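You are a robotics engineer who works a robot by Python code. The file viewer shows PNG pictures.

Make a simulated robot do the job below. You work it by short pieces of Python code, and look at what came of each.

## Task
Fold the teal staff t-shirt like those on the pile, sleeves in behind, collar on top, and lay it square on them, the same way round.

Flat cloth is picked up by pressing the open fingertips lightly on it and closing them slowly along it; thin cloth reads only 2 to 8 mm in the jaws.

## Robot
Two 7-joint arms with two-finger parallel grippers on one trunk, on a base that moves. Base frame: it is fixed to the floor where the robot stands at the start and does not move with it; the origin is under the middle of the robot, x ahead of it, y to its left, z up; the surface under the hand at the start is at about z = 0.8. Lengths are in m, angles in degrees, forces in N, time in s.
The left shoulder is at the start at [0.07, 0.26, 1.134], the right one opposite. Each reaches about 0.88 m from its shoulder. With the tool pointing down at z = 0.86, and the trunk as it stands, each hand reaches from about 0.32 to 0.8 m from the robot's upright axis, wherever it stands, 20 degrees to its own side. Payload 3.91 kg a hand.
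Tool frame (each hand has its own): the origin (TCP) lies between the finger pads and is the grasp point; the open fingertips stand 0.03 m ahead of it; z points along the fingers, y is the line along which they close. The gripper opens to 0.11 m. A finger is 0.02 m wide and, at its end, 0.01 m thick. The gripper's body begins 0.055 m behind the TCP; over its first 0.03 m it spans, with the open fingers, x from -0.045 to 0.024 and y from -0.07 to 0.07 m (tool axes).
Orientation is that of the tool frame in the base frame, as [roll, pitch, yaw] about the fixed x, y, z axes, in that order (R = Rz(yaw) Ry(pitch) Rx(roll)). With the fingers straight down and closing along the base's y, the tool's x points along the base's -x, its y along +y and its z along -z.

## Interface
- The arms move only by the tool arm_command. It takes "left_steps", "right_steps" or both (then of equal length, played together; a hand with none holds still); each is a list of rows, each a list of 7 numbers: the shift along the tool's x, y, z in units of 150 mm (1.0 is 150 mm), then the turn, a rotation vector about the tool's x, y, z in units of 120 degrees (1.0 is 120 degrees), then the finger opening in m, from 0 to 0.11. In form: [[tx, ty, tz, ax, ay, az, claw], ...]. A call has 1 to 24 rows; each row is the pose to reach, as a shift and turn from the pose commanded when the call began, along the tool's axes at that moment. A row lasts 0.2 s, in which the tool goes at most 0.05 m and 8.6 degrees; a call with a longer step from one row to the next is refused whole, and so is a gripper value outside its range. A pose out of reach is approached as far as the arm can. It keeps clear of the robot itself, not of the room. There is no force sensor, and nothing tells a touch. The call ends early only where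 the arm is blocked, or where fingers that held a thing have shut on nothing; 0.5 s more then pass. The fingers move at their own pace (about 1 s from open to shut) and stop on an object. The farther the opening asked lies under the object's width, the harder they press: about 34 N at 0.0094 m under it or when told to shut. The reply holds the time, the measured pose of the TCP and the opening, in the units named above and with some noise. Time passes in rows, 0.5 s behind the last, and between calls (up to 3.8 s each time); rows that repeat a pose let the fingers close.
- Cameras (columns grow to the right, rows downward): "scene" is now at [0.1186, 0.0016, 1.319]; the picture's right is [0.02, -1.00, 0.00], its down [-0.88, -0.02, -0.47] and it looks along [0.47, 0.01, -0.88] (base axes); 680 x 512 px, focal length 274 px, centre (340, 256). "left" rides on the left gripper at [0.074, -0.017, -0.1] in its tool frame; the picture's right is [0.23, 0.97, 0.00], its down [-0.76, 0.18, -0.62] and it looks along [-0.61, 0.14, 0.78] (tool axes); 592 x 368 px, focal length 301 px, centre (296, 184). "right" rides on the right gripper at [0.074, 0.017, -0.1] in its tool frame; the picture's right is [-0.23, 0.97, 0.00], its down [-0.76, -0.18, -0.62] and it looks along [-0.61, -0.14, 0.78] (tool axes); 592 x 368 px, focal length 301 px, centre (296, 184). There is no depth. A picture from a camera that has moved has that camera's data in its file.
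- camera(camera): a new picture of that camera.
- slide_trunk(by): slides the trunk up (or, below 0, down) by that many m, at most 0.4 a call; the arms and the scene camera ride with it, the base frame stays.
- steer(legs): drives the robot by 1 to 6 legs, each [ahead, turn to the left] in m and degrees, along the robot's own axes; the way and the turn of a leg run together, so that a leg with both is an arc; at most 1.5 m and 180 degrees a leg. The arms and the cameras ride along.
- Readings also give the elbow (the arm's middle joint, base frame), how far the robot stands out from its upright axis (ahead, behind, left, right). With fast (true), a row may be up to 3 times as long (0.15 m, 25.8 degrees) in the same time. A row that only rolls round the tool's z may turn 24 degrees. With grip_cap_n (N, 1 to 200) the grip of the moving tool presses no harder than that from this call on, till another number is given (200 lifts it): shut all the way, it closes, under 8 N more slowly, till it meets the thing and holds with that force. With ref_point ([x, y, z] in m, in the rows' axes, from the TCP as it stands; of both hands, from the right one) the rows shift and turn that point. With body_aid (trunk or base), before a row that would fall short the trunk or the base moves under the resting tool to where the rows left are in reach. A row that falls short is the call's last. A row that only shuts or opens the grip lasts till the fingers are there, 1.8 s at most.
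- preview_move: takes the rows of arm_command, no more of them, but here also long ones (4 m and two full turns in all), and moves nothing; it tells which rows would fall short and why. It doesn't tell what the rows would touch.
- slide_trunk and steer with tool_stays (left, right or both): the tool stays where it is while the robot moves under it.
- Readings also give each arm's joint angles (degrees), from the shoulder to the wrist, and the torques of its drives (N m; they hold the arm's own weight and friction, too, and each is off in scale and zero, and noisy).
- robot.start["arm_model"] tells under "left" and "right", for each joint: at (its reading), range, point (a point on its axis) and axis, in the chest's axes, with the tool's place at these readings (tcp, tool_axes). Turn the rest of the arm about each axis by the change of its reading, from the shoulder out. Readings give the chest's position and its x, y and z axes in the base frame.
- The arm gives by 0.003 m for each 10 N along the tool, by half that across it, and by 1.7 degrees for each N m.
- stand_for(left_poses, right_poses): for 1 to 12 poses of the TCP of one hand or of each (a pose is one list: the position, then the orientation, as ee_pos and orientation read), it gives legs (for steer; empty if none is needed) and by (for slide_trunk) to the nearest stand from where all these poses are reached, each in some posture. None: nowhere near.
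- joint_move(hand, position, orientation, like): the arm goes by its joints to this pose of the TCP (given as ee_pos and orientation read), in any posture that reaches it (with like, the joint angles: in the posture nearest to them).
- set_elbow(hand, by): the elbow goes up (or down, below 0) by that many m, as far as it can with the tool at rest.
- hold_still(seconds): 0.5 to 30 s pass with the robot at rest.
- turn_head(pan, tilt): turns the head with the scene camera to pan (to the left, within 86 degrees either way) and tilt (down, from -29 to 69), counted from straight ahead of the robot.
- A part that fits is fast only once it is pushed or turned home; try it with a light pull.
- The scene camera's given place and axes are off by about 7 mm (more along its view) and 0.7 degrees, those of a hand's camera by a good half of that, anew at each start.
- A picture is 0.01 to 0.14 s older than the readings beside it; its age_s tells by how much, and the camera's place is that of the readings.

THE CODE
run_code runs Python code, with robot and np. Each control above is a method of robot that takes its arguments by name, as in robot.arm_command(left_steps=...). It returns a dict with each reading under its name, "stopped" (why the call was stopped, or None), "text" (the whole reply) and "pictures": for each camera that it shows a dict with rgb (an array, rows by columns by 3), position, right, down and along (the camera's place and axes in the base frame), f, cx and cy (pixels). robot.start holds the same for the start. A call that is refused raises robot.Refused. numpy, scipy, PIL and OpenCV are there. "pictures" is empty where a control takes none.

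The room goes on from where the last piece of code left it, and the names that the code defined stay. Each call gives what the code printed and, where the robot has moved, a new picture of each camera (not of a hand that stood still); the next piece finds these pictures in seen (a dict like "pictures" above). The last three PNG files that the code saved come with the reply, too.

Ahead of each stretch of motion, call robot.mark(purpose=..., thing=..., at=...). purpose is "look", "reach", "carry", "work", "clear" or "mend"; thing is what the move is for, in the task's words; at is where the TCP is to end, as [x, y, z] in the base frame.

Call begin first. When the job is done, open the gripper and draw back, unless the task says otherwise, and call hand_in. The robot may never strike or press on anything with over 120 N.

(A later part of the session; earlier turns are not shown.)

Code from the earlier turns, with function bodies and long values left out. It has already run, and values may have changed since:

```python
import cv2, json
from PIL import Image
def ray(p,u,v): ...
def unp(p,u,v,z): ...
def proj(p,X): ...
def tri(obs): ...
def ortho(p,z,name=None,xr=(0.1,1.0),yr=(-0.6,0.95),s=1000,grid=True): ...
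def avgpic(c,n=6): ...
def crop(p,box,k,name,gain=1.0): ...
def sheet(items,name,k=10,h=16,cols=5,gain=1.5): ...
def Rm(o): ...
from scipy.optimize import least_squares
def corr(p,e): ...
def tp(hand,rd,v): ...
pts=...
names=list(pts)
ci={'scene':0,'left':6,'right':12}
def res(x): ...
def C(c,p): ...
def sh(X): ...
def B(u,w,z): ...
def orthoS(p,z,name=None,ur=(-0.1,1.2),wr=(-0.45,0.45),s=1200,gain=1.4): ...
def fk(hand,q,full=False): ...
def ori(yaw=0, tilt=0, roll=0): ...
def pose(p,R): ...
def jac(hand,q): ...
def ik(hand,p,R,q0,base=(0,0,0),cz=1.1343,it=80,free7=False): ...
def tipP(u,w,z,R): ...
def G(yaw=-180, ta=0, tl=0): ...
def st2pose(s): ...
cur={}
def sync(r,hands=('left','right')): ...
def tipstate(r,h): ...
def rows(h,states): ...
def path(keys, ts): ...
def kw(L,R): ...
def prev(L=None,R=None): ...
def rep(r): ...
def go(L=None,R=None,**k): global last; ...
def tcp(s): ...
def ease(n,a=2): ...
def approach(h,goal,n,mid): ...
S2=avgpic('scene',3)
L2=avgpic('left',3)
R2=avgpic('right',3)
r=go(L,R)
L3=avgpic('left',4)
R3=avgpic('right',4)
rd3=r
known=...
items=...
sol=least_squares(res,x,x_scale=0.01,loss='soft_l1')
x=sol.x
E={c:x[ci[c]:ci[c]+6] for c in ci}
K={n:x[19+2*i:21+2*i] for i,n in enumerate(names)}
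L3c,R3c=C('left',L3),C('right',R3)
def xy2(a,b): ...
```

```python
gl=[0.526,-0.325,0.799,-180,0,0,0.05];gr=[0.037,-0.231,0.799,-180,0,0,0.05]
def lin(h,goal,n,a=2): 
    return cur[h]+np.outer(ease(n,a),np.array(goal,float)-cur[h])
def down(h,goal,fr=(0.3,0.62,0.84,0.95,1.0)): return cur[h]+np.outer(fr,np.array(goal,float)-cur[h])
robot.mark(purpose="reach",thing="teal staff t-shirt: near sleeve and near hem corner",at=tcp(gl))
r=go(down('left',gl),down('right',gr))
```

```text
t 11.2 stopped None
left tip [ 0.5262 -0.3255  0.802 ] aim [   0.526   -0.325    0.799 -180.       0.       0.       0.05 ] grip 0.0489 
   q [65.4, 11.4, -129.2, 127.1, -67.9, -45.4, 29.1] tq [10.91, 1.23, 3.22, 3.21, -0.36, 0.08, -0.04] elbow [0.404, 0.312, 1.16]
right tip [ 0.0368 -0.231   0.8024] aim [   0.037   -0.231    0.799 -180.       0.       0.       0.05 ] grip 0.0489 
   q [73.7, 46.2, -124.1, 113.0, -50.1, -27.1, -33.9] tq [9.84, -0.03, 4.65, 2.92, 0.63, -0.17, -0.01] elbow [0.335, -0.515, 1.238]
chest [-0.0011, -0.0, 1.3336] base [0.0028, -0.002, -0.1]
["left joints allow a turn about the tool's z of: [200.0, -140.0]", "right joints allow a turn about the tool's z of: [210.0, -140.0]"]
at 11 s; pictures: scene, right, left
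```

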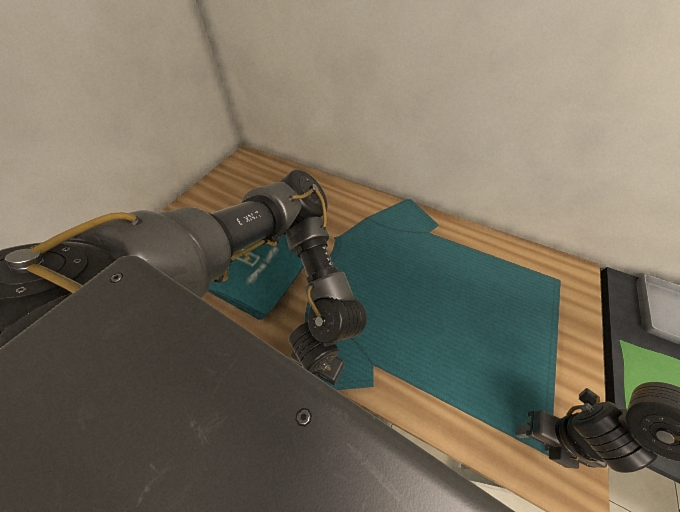

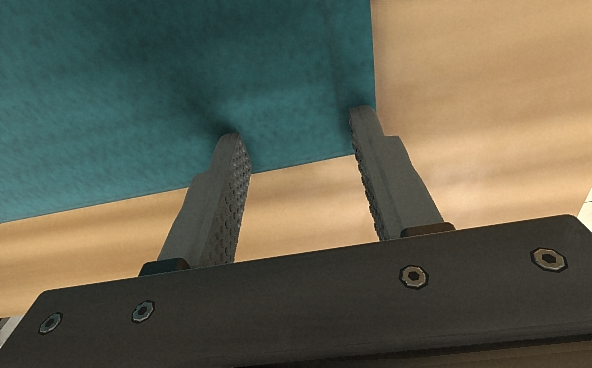

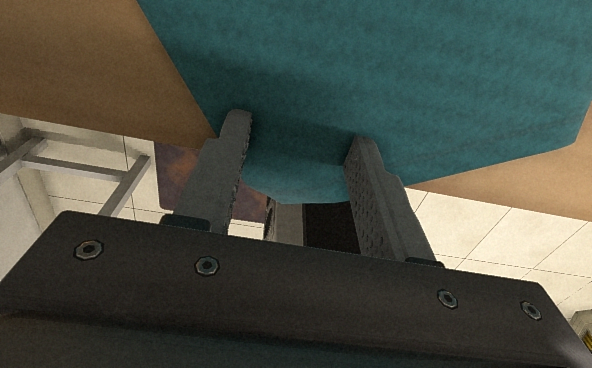

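```python
def pinch(h,du=0,dw=0,dz=0.0005,n=7,hold=2,g=0.0):
    s=cur[h].copy();out=[]
    for i in range(1,n+1):
        f=i/n;t=s.copy();t[0]+=du*f;t[1]+=dw*f;t[2]+=dz*min(1,3*f);t[6]=s[6]+(g-s[6])*f;out.append(t)
    return np.array(out+[out[-1]]*hold)
robot.mark(purpose="work",thing="teal staff t-shirt: pinch the near side",at=tcp(cur['left']))
r=go(pinch('left',hold=1),pinch('right',du=0.02,hold=1))
```

```text
t 13.7 stopped None
left tip [ 0.5262 -0.3251  0.8022] aim [   0.526    -0.325     0.7995 -180.        0.        0.        0.    ] grip 0.0039 
   q [65.4, 11.2, -129.3, 127.2, -68.3, -45.7, 30.0] tq [9.67, 1.06, 2.74, 4.57, -0.34, 0.42, 0.03] elbow [0.404, 0.31, 1.159]
right tip [ 0.0566 -0.2308  0.8025] aim [   0.057    -0.231     0.7995 -180.        0.        0.        0.    ] grip 0.0034 
   q [73.2, 43.5, -123.4, 114.0, -51.4, -28.8, -30.2] tq [9.96, 0.57, 4.48, 3.87, 0.77, 0.11, -0.06] elbow [0.345, -0.502, 1.233]
chest [-0.0006, -0.0001, 1.3334] base [0.0028, -0.002, -0.1]
["left joints allow a turn about the tool's z of: [200.0, -140.0]", "right joints allow a turn about the tool's z of: [210.0, -140.0]"]
at 14 s; pictures: scene, right, left
```

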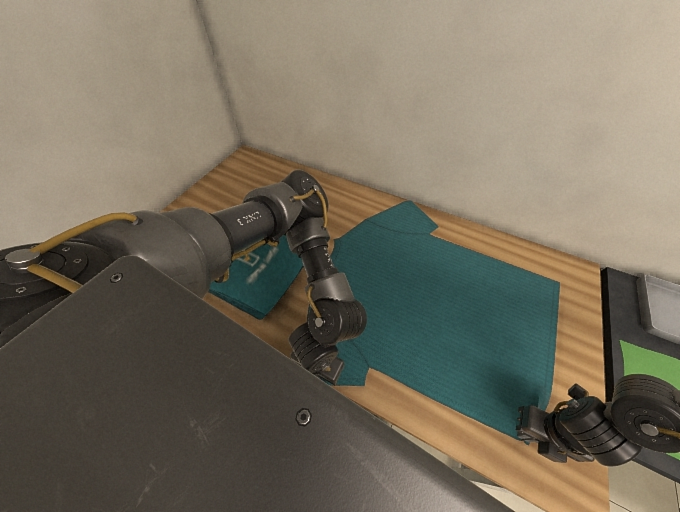

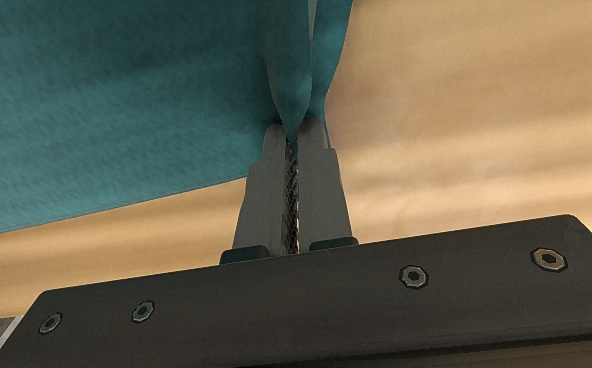

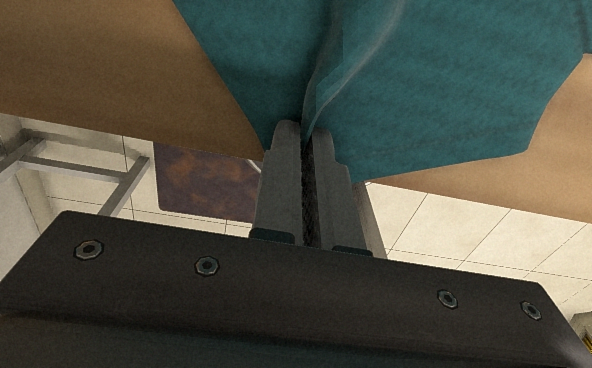

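```python
outl=[(0,-0.248),(0.415,-0.248),(0.395,-0.296),(0.529,-0.38),(0.642,-0.211),(0.689,-0.087),(0.703,-0.077),(0.684,-0.04),(0.68,0),(0.684,0.04),(0.703,0.077),(0.689,0.087),(0.642,0.211),(0.529,0.38),(0.395,0.296),(0.415,0.248),(0,0.248)]
def top(name='top.png',z=0.802,ur=(-0.1,1.15),wr=(-0.42,0.42),s=1200,ol=True,p=None,extra=None,gain=1.5):
    global SS
    if p is None: p=SS=C('scene',avgpic('scene',3))
    im=orthoS(p,z,None,ur,wr,s,gain)
    f=lambda L_:np.array([[(ur[1]-u)*s,(wr[1]-w)*s] for u,w in L_]).round().astype(np.int32)
    if ol: cv2.polylines(im,[f(outl)],True,(255,60,60),1)
    for e in (extra or []): cv2.polylines(im,[f(e)],True,(255,255,0),1)
    Image.fromarray(im).save(name)
top()
```

```text
at 14 s; pictures: top.png
```

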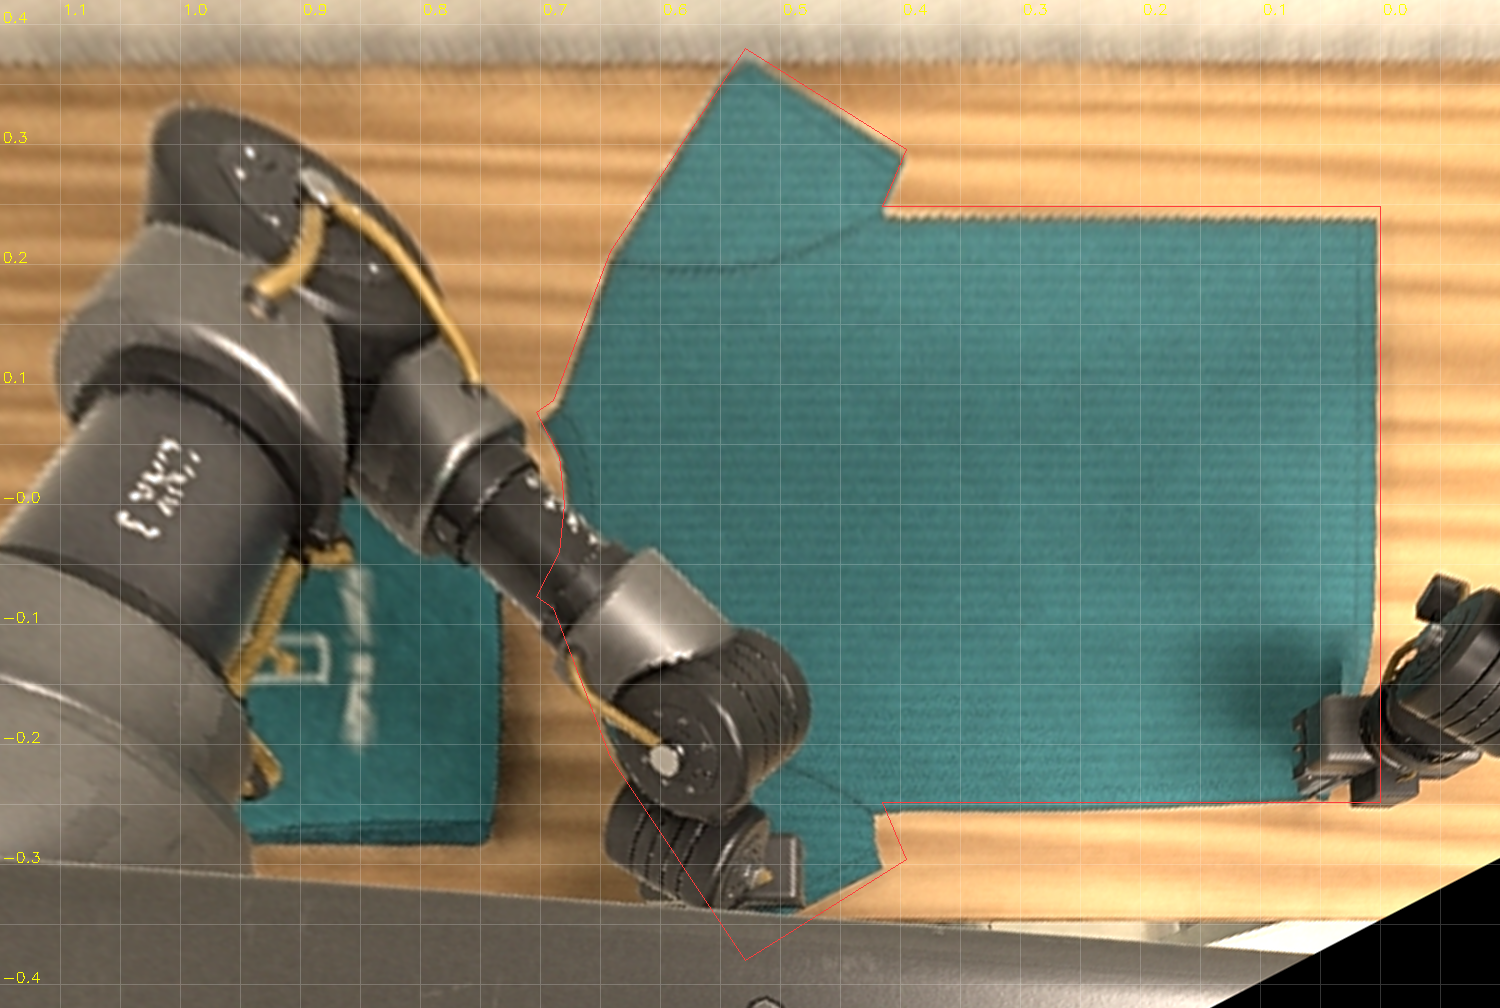

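```python
def arc(h,end,b,n,axis=1,a=3,pw=0.9):
    s0=cur[h].copy();end=np.array(end,float);f=ease(n,a);out=[]
    for t in f:
        th=np.pi*t;c=(1-np.cos(th))/2*0.75+0.25*t
        s=s0+(end-s0)*t;s[axis]=s0[axis]+(end[axis]-s0[axis])*c;s[2]+=b*max(0,np.sin(th))**pw;out.append(s)
    return np.array(out)
el=[0.529,0.012,0.828,-180,-12,0,0];er=[0.053,-0.076,0.818,-180,-20,0,0]
L=arc('left',el,0.12,18);R=arc('right',er,0.06,18)
prev(L,R)
robot.mark(purpose="work",thing="teal staff t-shirt: fold the near side and sleeve in",at=tcp(el))
r=go(L,R)
top(extra=[[(0,-0.142),(0.7,-0.142)]])
```

```text
every row is in reach
t 17.8 stopped None
left tip [0.5287 0.012  0.829 ] aim [   0.529    0.012    0.828 -180.     -12.       0.       0.   ] grip 0.0039 
   q [79.5, 7.1, -125.9, 52.6, -60.3, 22.5, -34.9] tq [19.46, 0.32, 4.24, -3.16, -0.59, 0.26, 0.07] elbow [0.439, 0.282, 1.248]
right tip [ 0.053  -0.0756  0.8186] aim [   0.053   -0.076    0.818 -180.     -20.       0.       0.   ] grip 0.0034 
   q [78.3, 18.4, -126.7, 57.5, -65.1, 23.3, -52.1] tq [19.13, -0.34, 4.39, -0.37, -0.66, -0.02, -0.07] elbow [0.426, -0.356, 1.242]
chest [0.0003, -0.0001, 1.3346] base [0.0028, -0.002, -0.1]
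["left joints allow a turn about the tool's z of: [150.0, -230.0]", "right joints allow a turn about the tool's z of: [240.0, -130.0]"]
at 18 s; pictures: scene, right, left, top.png
```

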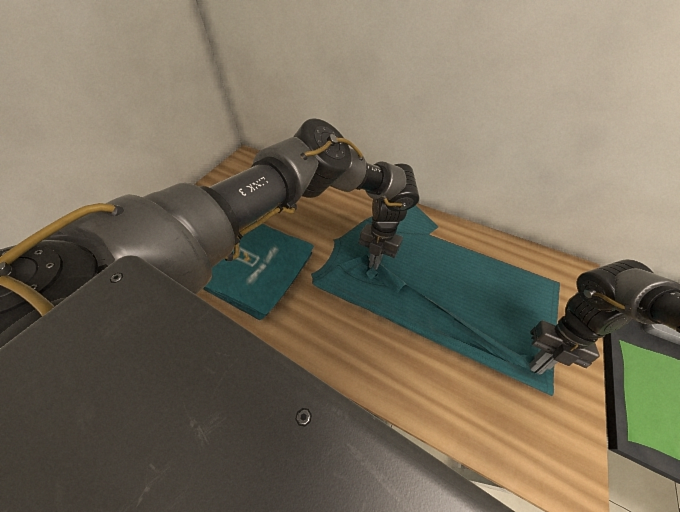

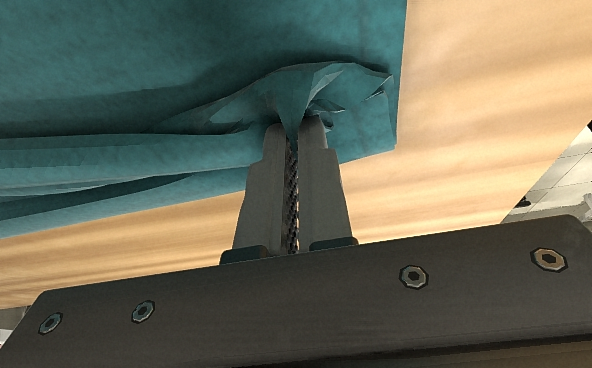

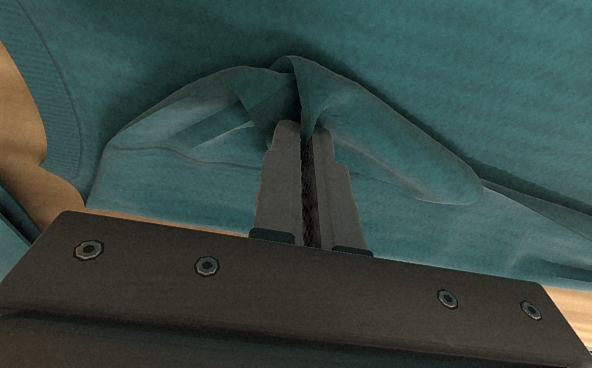

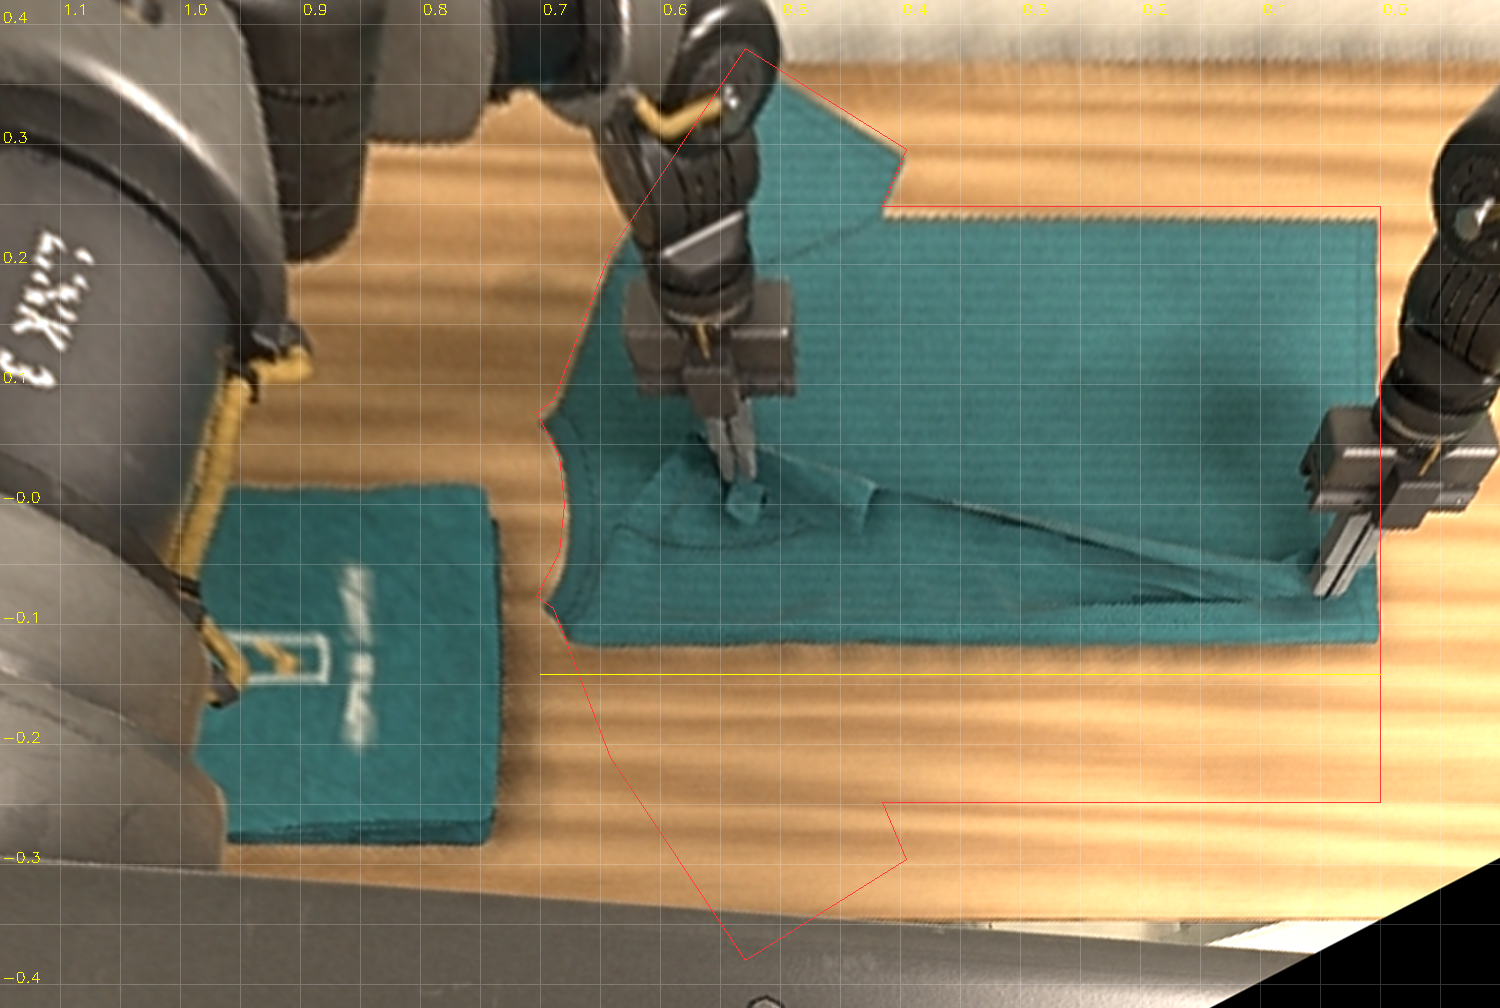

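```python
el=[0.529,-0.030,0.838,-180,-20,0,0];er=[0.051,-0.110,0.828,-180,-28,0,0]
L=path([cur['left'],[0.529,-0.035,0.875,-180,-15,0,0],[0.529,-0.085,0.895,-180,-18,0,0],el],[0,3,6,11])
R=path([cur['right'],[0.052,-0.10,0.843,-180,-23,0,0],[0.051,-0.135,0.85,-180,-26,0,0],er],[0,3,6,11])
prev(L,R)
robot.mark(purpose="mend",thing="teal staff t-shirt: set the near fold 2 cm farther out",at=tcp(el))
r=go(L,R)
top(extra=[[(0,-0.142),(0.7,-0.142)]],ur=(-0.1,0.8),wr=(-0.25,0.4),s=1600)
```

```text
every row is in reach
t 20.8 stopped None
left tip [ 0.5294 -0.031   0.8392] aim [   0.529   -0.03     0.838 -180.     -20.       0.       0.   ] grip 0.0039 
   q [79.9, 7.9, -125.4, 56.4, -64.5, 27.3, -34.3] tq [19.31, 1.93, 5.02, -2.98, -0.55, 0.23, 0.06] elbow [0.439, 0.287, 1.252]
right tip [ 0.051  -0.1102  0.8287] aim [   0.051   -0.11     0.828 -180.     -28.       0.       0.   ] grip 0.0034 
   q [77.9, 16.9, -128.6, 55.9, -70.8, 29.4, -54.7] tq [18.98, 0.38, 4.42, -0.03, -0.76, -0.12, -0.04] elbow [0.427, -0.347, 1.239]
chest [-0.0006, -0.0, 1.3358] base [0.0028, -0.002, -0.1]
["left joints allow a turn about the tool's z of: [150.0, -220.0]", "right joints allow a turn about the tool's z of: [230.0, -130.0]"]
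at 21 s; pictures: scene, right, left, top.png
```

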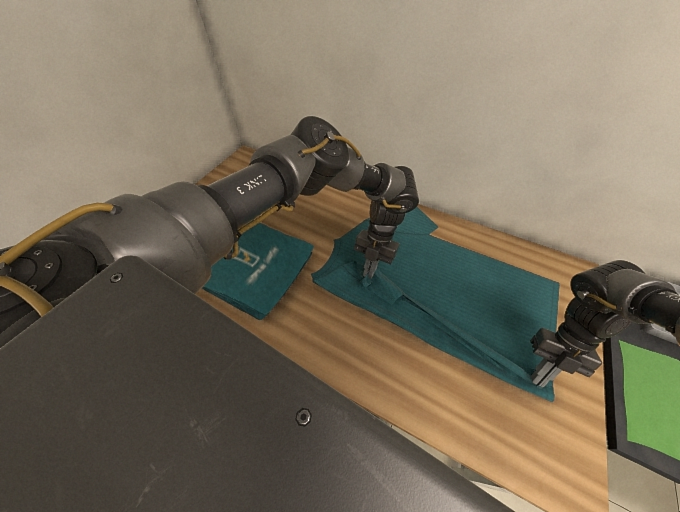

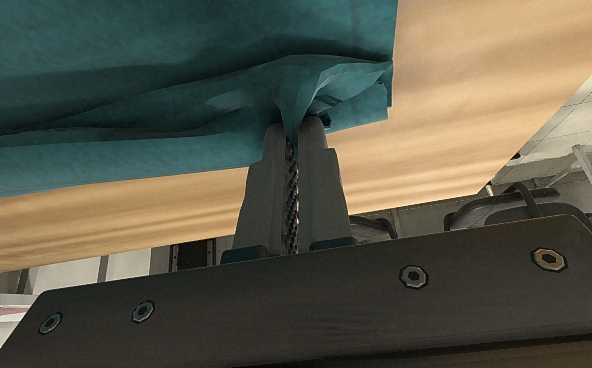

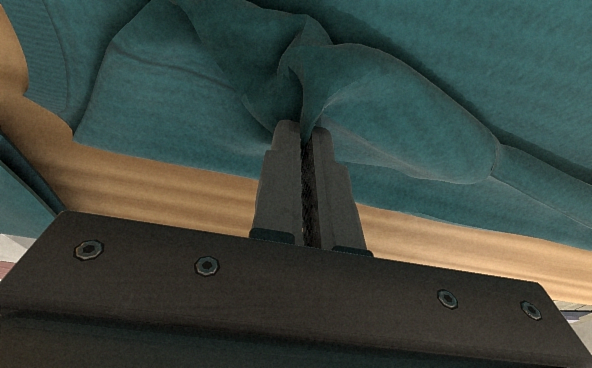

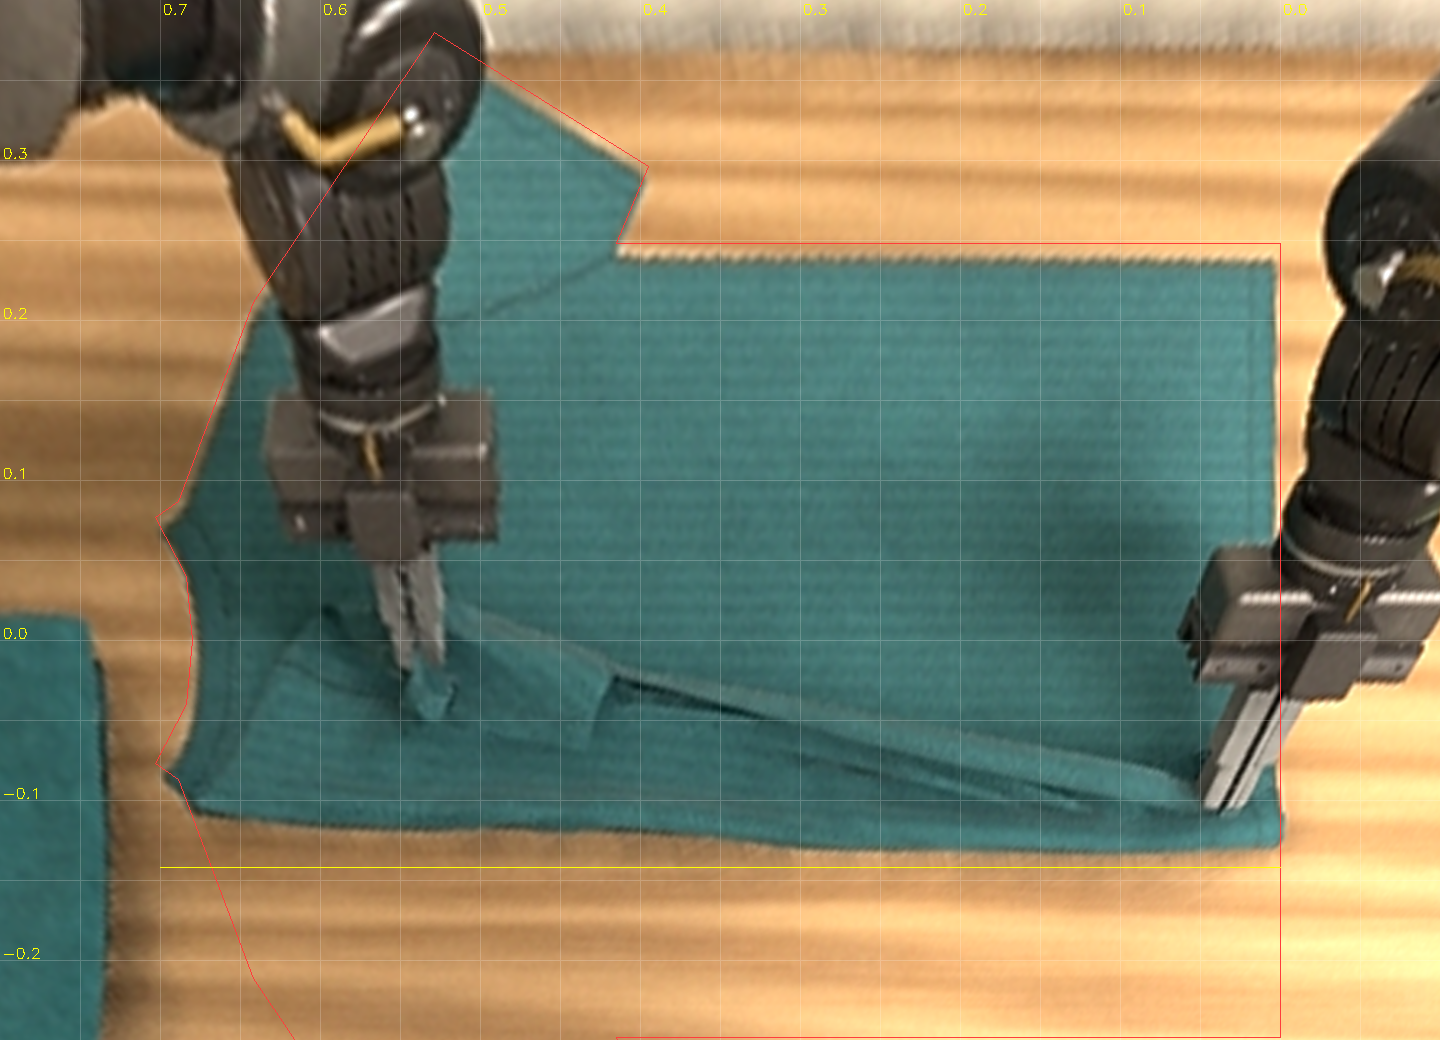

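```python
el=[0.531,-0.175,0.962,-180,-35,0,0];er=[0.049,-0.172,0.866,-180,-38,0,0]
L=path([cur['left'],[0.53,-0.085,0.915,-180,-27,0,0],el],[0,4,9])
R=path([cur['right'],[0.05,-0.135,0.853,-180,-33,0,0],er],[0,4,9])
prev(L,R)
robot.mark(purpose="mend",thing="teal staff t-shirt: set the near fold 2 cm farther out",at=tcp(el))
r=go(L,R)
top(extra=[[(0,-0.142),(0.7,-0.142)]],ur=(-0.1,0.8),wr=(-0.25,0.4),s=1600)
```

```text
every row is in reach
t 23.0 stopped None
left tip [ 0.5314 -0.176   0.9626] aim [   0.531   -0.175    0.962 -180.     -35.       0.       0.   ] grip 0.0039 
   q [90.1, 21.3, -115.6, 98.3, -71.2, 30.8, -11.1] tq [17.46, 1.67, 6.07, 0.09, -0.68, 1.01, -0.15] elbow [0.433, 0.372, 1.321]
right tip [ 0.0491 -0.1718  0.8663] aim [   0.049   -0.172    0.866 -180.     -38.       0.       0.   ] grip 0.0034 
   q [82.2, 20.4, -131.2, 69.8, -74.2, 34.3, -49.6] tq [18.06, -0.09, 5.62, 0.3, -1.24, 0.05, -0.12] elbow [0.427, -0.37, 1.264]
chest [-0.0003, -0.0001, 1.3337] base [0.0028, -0.002, -0.1]
["left joints allow a turn about the tool's z of: [170.0, -180.0]", "right joints allow a turn about the tool's z of: [220.0, -130.0]"]
at 24 s; pictures: scene, right, left, top.png
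```

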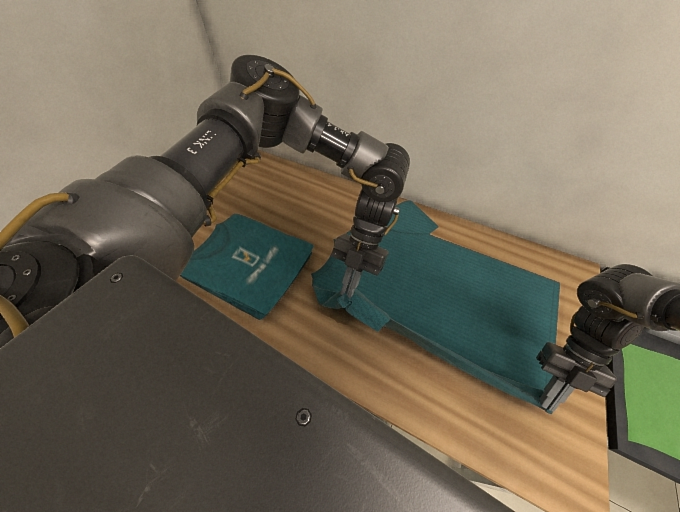

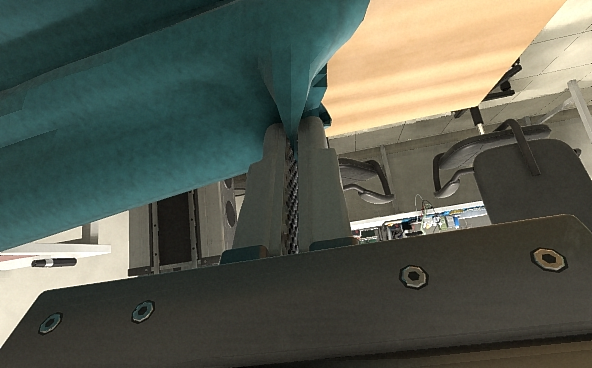

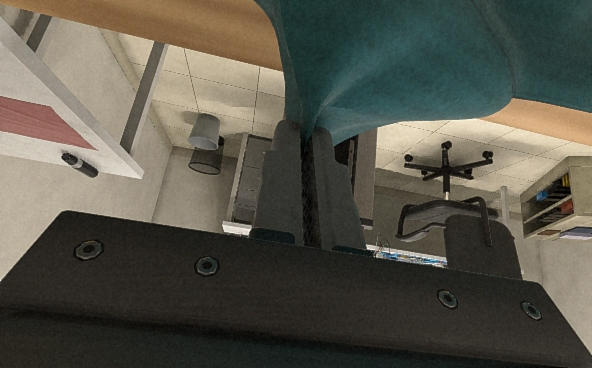

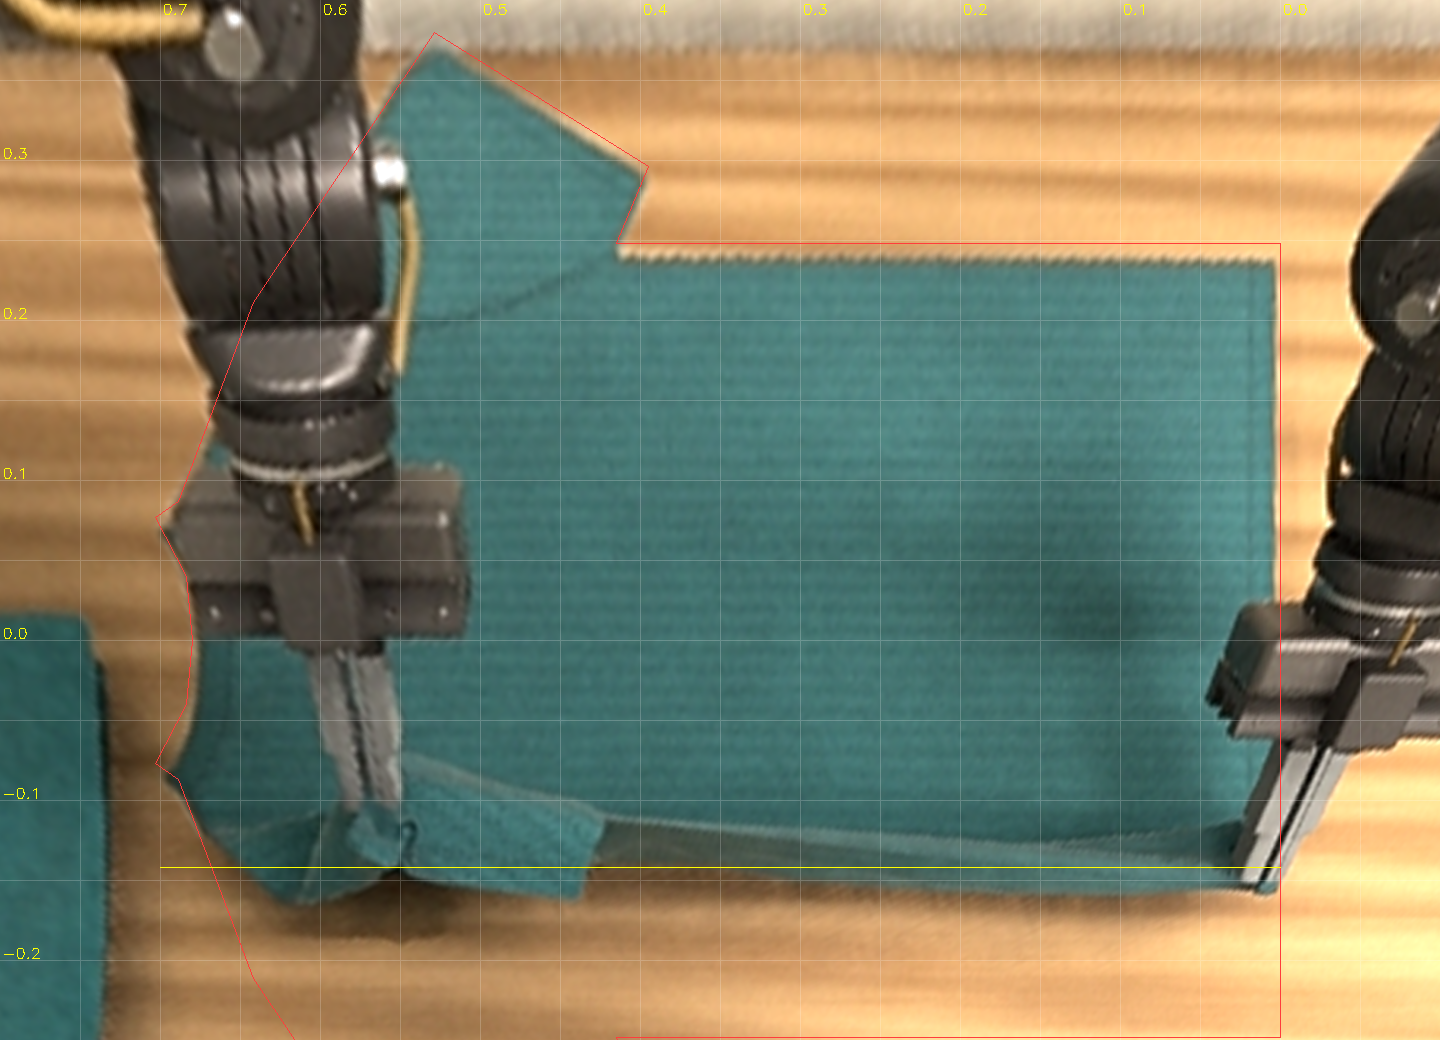

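```python
el=[0.531,-0.024,0.828,-180,-23,0,0];er=[0.049,-0.112,0.824,-180,-33,0,0]
L=path([cur['left'],[0.531,-0.125,0.952,-180,-34,0,0],[0.531,-0.068,0.912,-180,-31,0,0],[0.531,-0.034,0.862,-180,-26,0,0],el],[0,3,6,9,12])
R=path([cur['right'],[0.049,-0.153,0.862,-180,-38,0,0],[0.049,-0.131,0.85,-180,-37,0,0],[0.049,-0.117,0.835,-180,-35,0,0],er],[0,3,6,9,12])
prev(L,R)
robot.mark(purpose="work",thing="teal staff t-shirt: fold the near side and sleeve in",at=tcp(el))
r=go(L,R)
top(extra=[[(0,-0.142),(0.7,-0.142)]],ur=(-0.1,0.8),wr=(-0.25,0.4),s=1600)
```

```text
every row is in reach
t 26.7 stopped None
left tip [ 0.5315 -0.0242  0.8285] aim [   0.531   -0.024    0.828 -180.     -23.       0.       0.   ] grip 0.0039 
   q [78.6, 2.7, -133.9, 45.8, -62.8, 39.0, -37.5] tq [19.66, 0.65, 3.01, -3.96, -0.79, 0.31, -0.03] elbow [0.437, 0.255, 1.238]
right tip [ 0.0491 -0.1116  0.8245] aim [   0.049   -0.112    0.824 -180.     -33.       0.       0.   ] grip 0.0034 
   q [76.7, 10.3, -139.7, 45.7, -70.3, 43.4, -59.1] tq [18.74, -0.58, 1.88, -1.12, -1.0, -0.13, -0.11] elbow [0.43, -0.308, 1.224]
chest [0.0003, 0.0002, 1.3338] base [0.0028, -0.002, -0.1]
["left joints allow a turn about the tool's z of: [150.0, -230.0]", "right joints allow a turn about the tool's z of: [240.0, -120.0]"]
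at 27 s; pictures: scene, right, left, top.png
```

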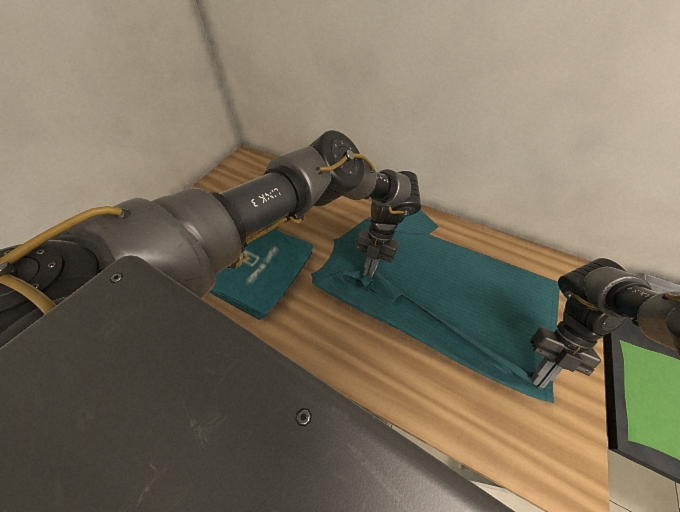

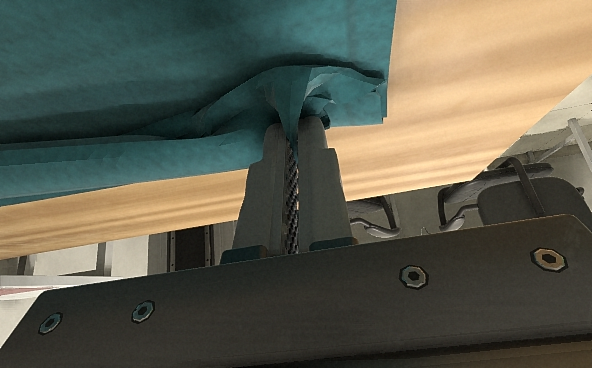

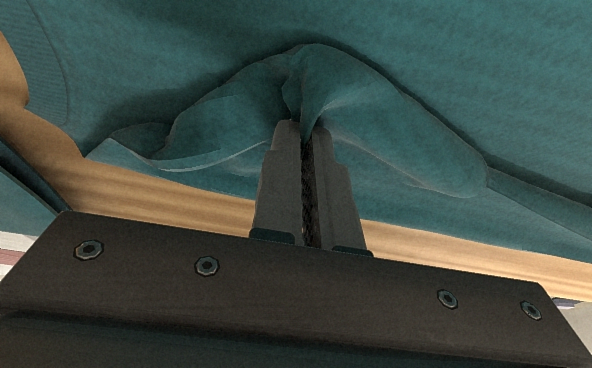

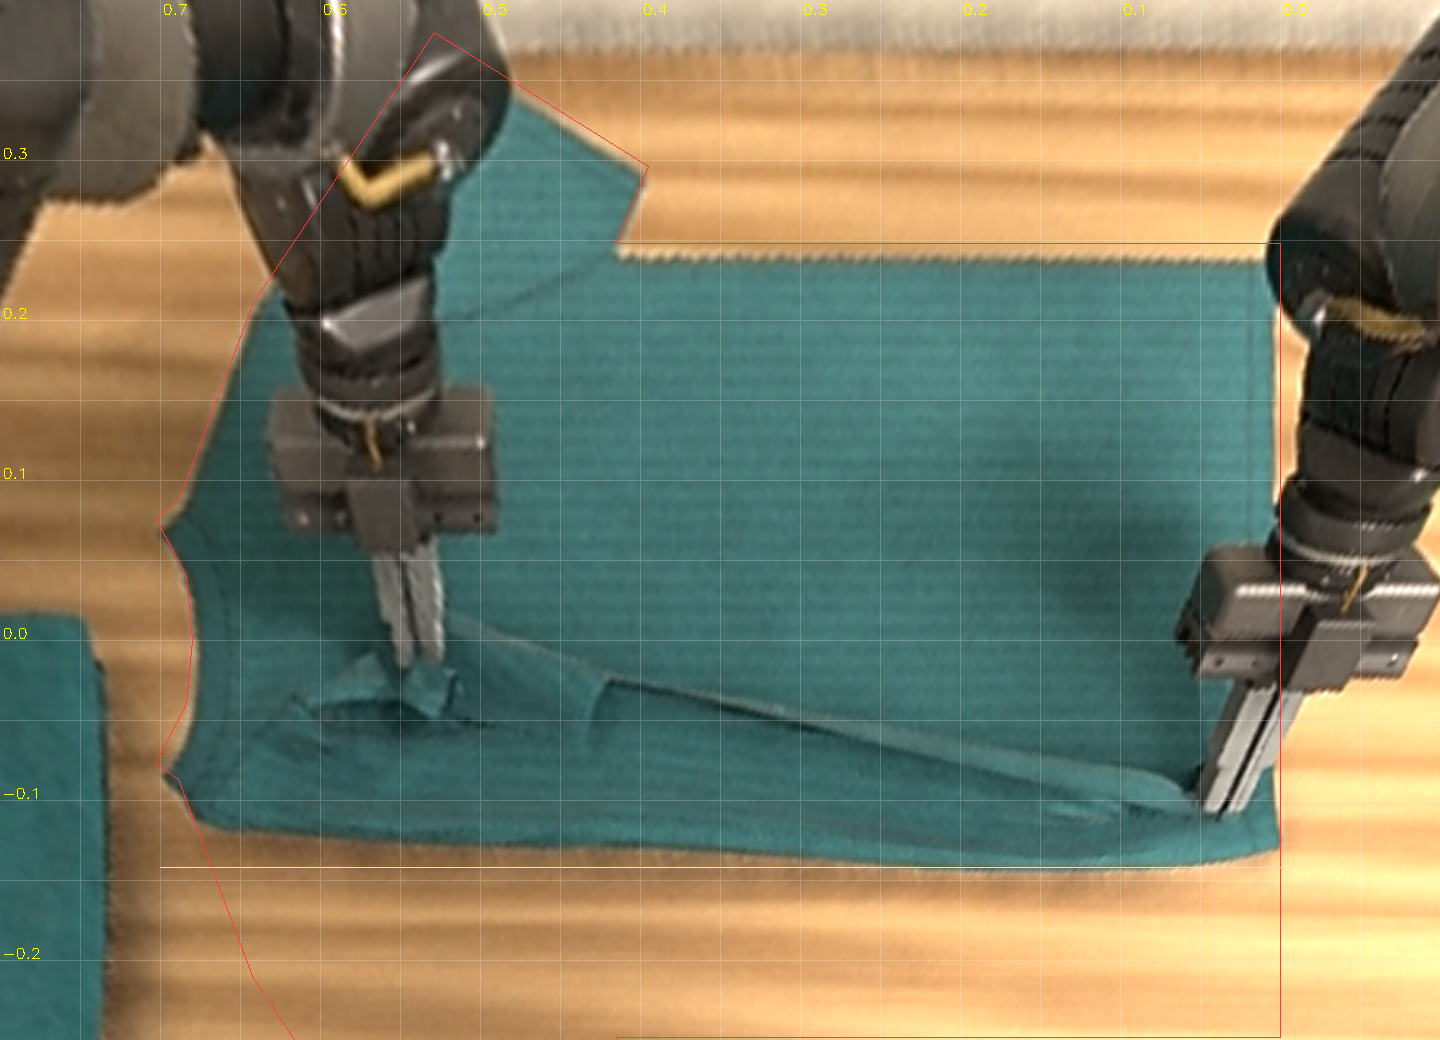

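```python
el=[0.53,0.03,0.93,-180,0,0,0.05];er=[0.035,-0.02,0.93,-180,0,0,0.05]
L=path([cur['left'],[0.531,-0.022,0.83,-180,-23,0,0.025],[0.531,-0.015,0.838,-180,-22,0,0.045],el],[0,2,4,9])
R=path([cur['right'],[0.043,-0.11,0.826,-180,-33,0,0.025],[0.036,-0.10,0.836,-180,-30,0,0.045],er],[0,2,4,10])
L=np.vstack([L,L[-1:]])
robot.mark(purpose="clear",thing="teal staff t-shirt: let go of the near side",at=tcp(el))
r=go(L,R)
top(extra=[[(0,-0.142),(0.7,-0.142)]],ur=(-0.1,0.8),wr=(-0.25,0.4),s=1600)
```

```text
t 29.1 stopped None
left tip [0.5302 0.0295 0.9309] aim [   0.53    0.03    0.93 -180.     -0.      0.      0.05] grip 0.0489 
   q [91.4, 17.3, -118.2, 79.0, -63.0, 6.5, -22.7] tq [17.87, -0.32, 6.08, -2.24, 0.01, 0.18, 0.11] elbow [0.44, 0.3471, 1.33]
right tip [ 0.0347 -0.0191  0.9309] aim [   0.035   -0.02     0.93  -180.       0.       0.       0.05 ] grip 0.0504 
   q [93.3, 32.5, -121.4, 84.3, -60.5, 5.3, -41.8] tq [17.9, -2.24, 8.82, -0.16, 0.14, -0.14, -0.1] elbow [0.404, -0.441, 1.339]
chest [0.0006, -0.0003, 1.3356] base [0.0028, -0.002, -0.1]
["left joints allow a turn about the tool's z of: [160.0, -200.0]", "right joints allow a turn about the tool's z of: [220.0, -140.0]"]
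at 30 s; pictures: scene, right, left, top.png
```

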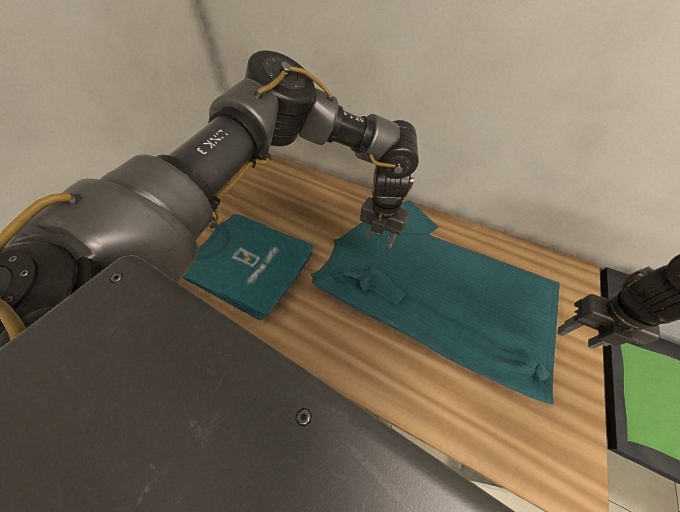

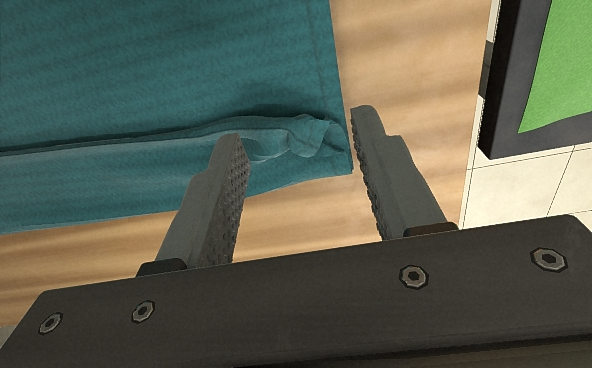

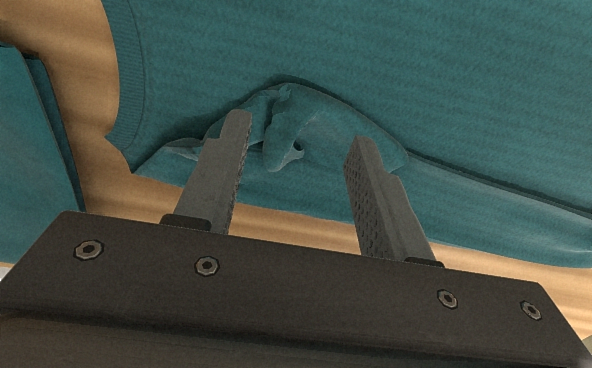

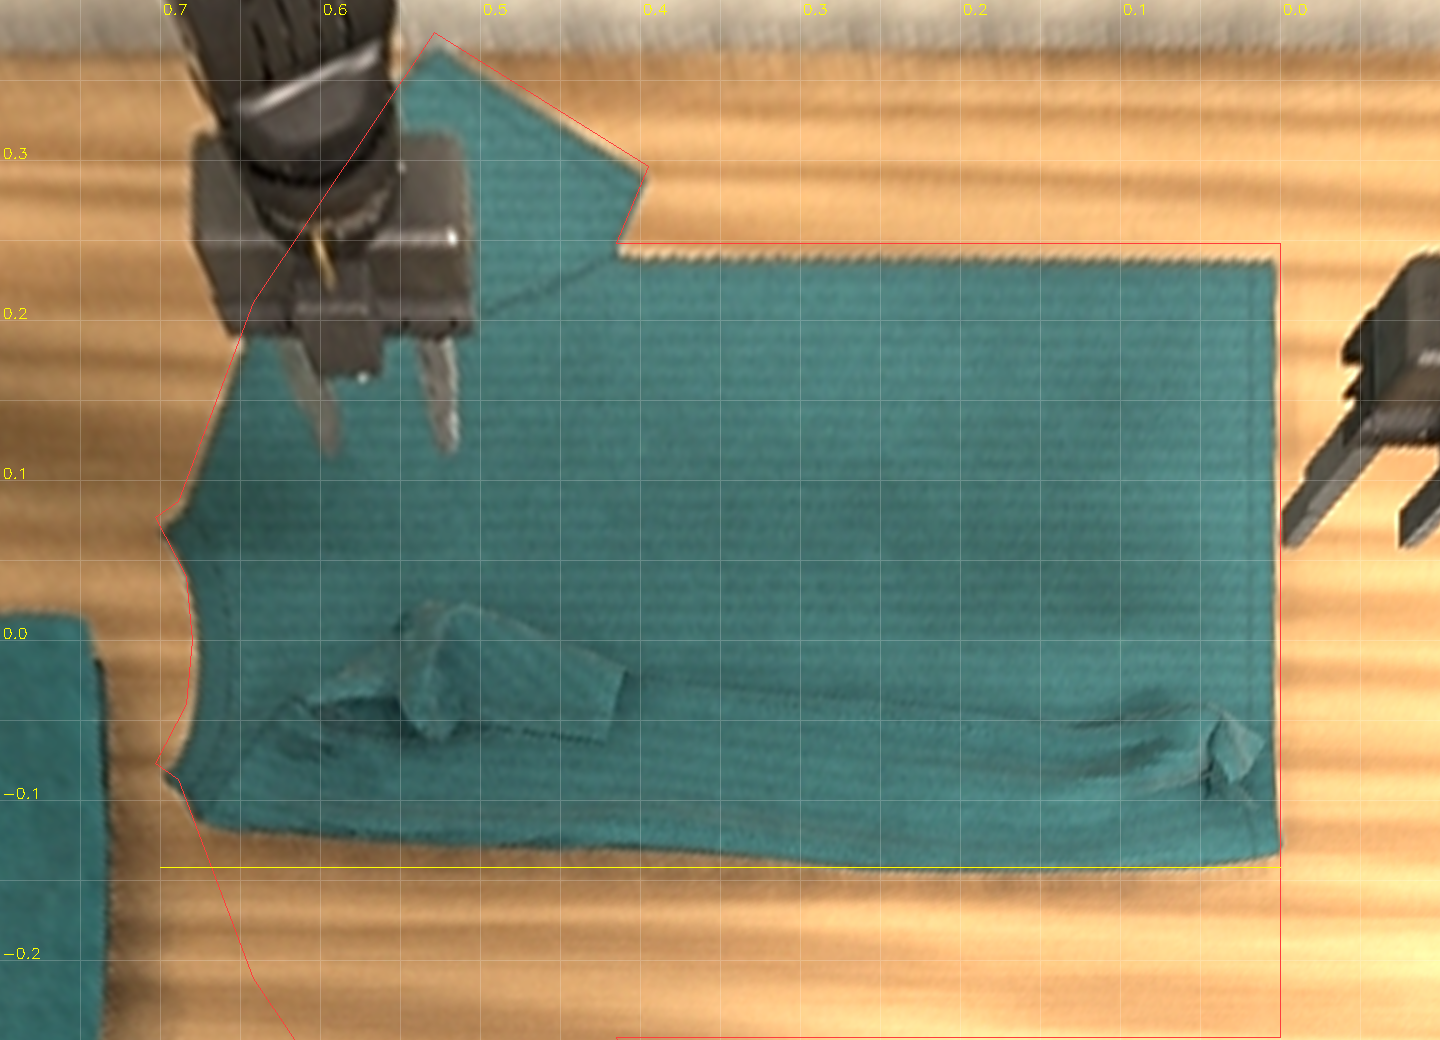

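```python
L4=C('left',avgpic('left',4));R4=C('right',avgpic('right',4));S4=SS
crop(L4,(110,50,440,220),5,'c1.png',2.0)
crop(R4,(140,70,400,220),5,'c2.png',2.0)
crop(S4,(300,240,440,330),11,'c3.png',2.2)
```

```text
at 30 s; pictures: c1.png, c2.png, c3.png
```

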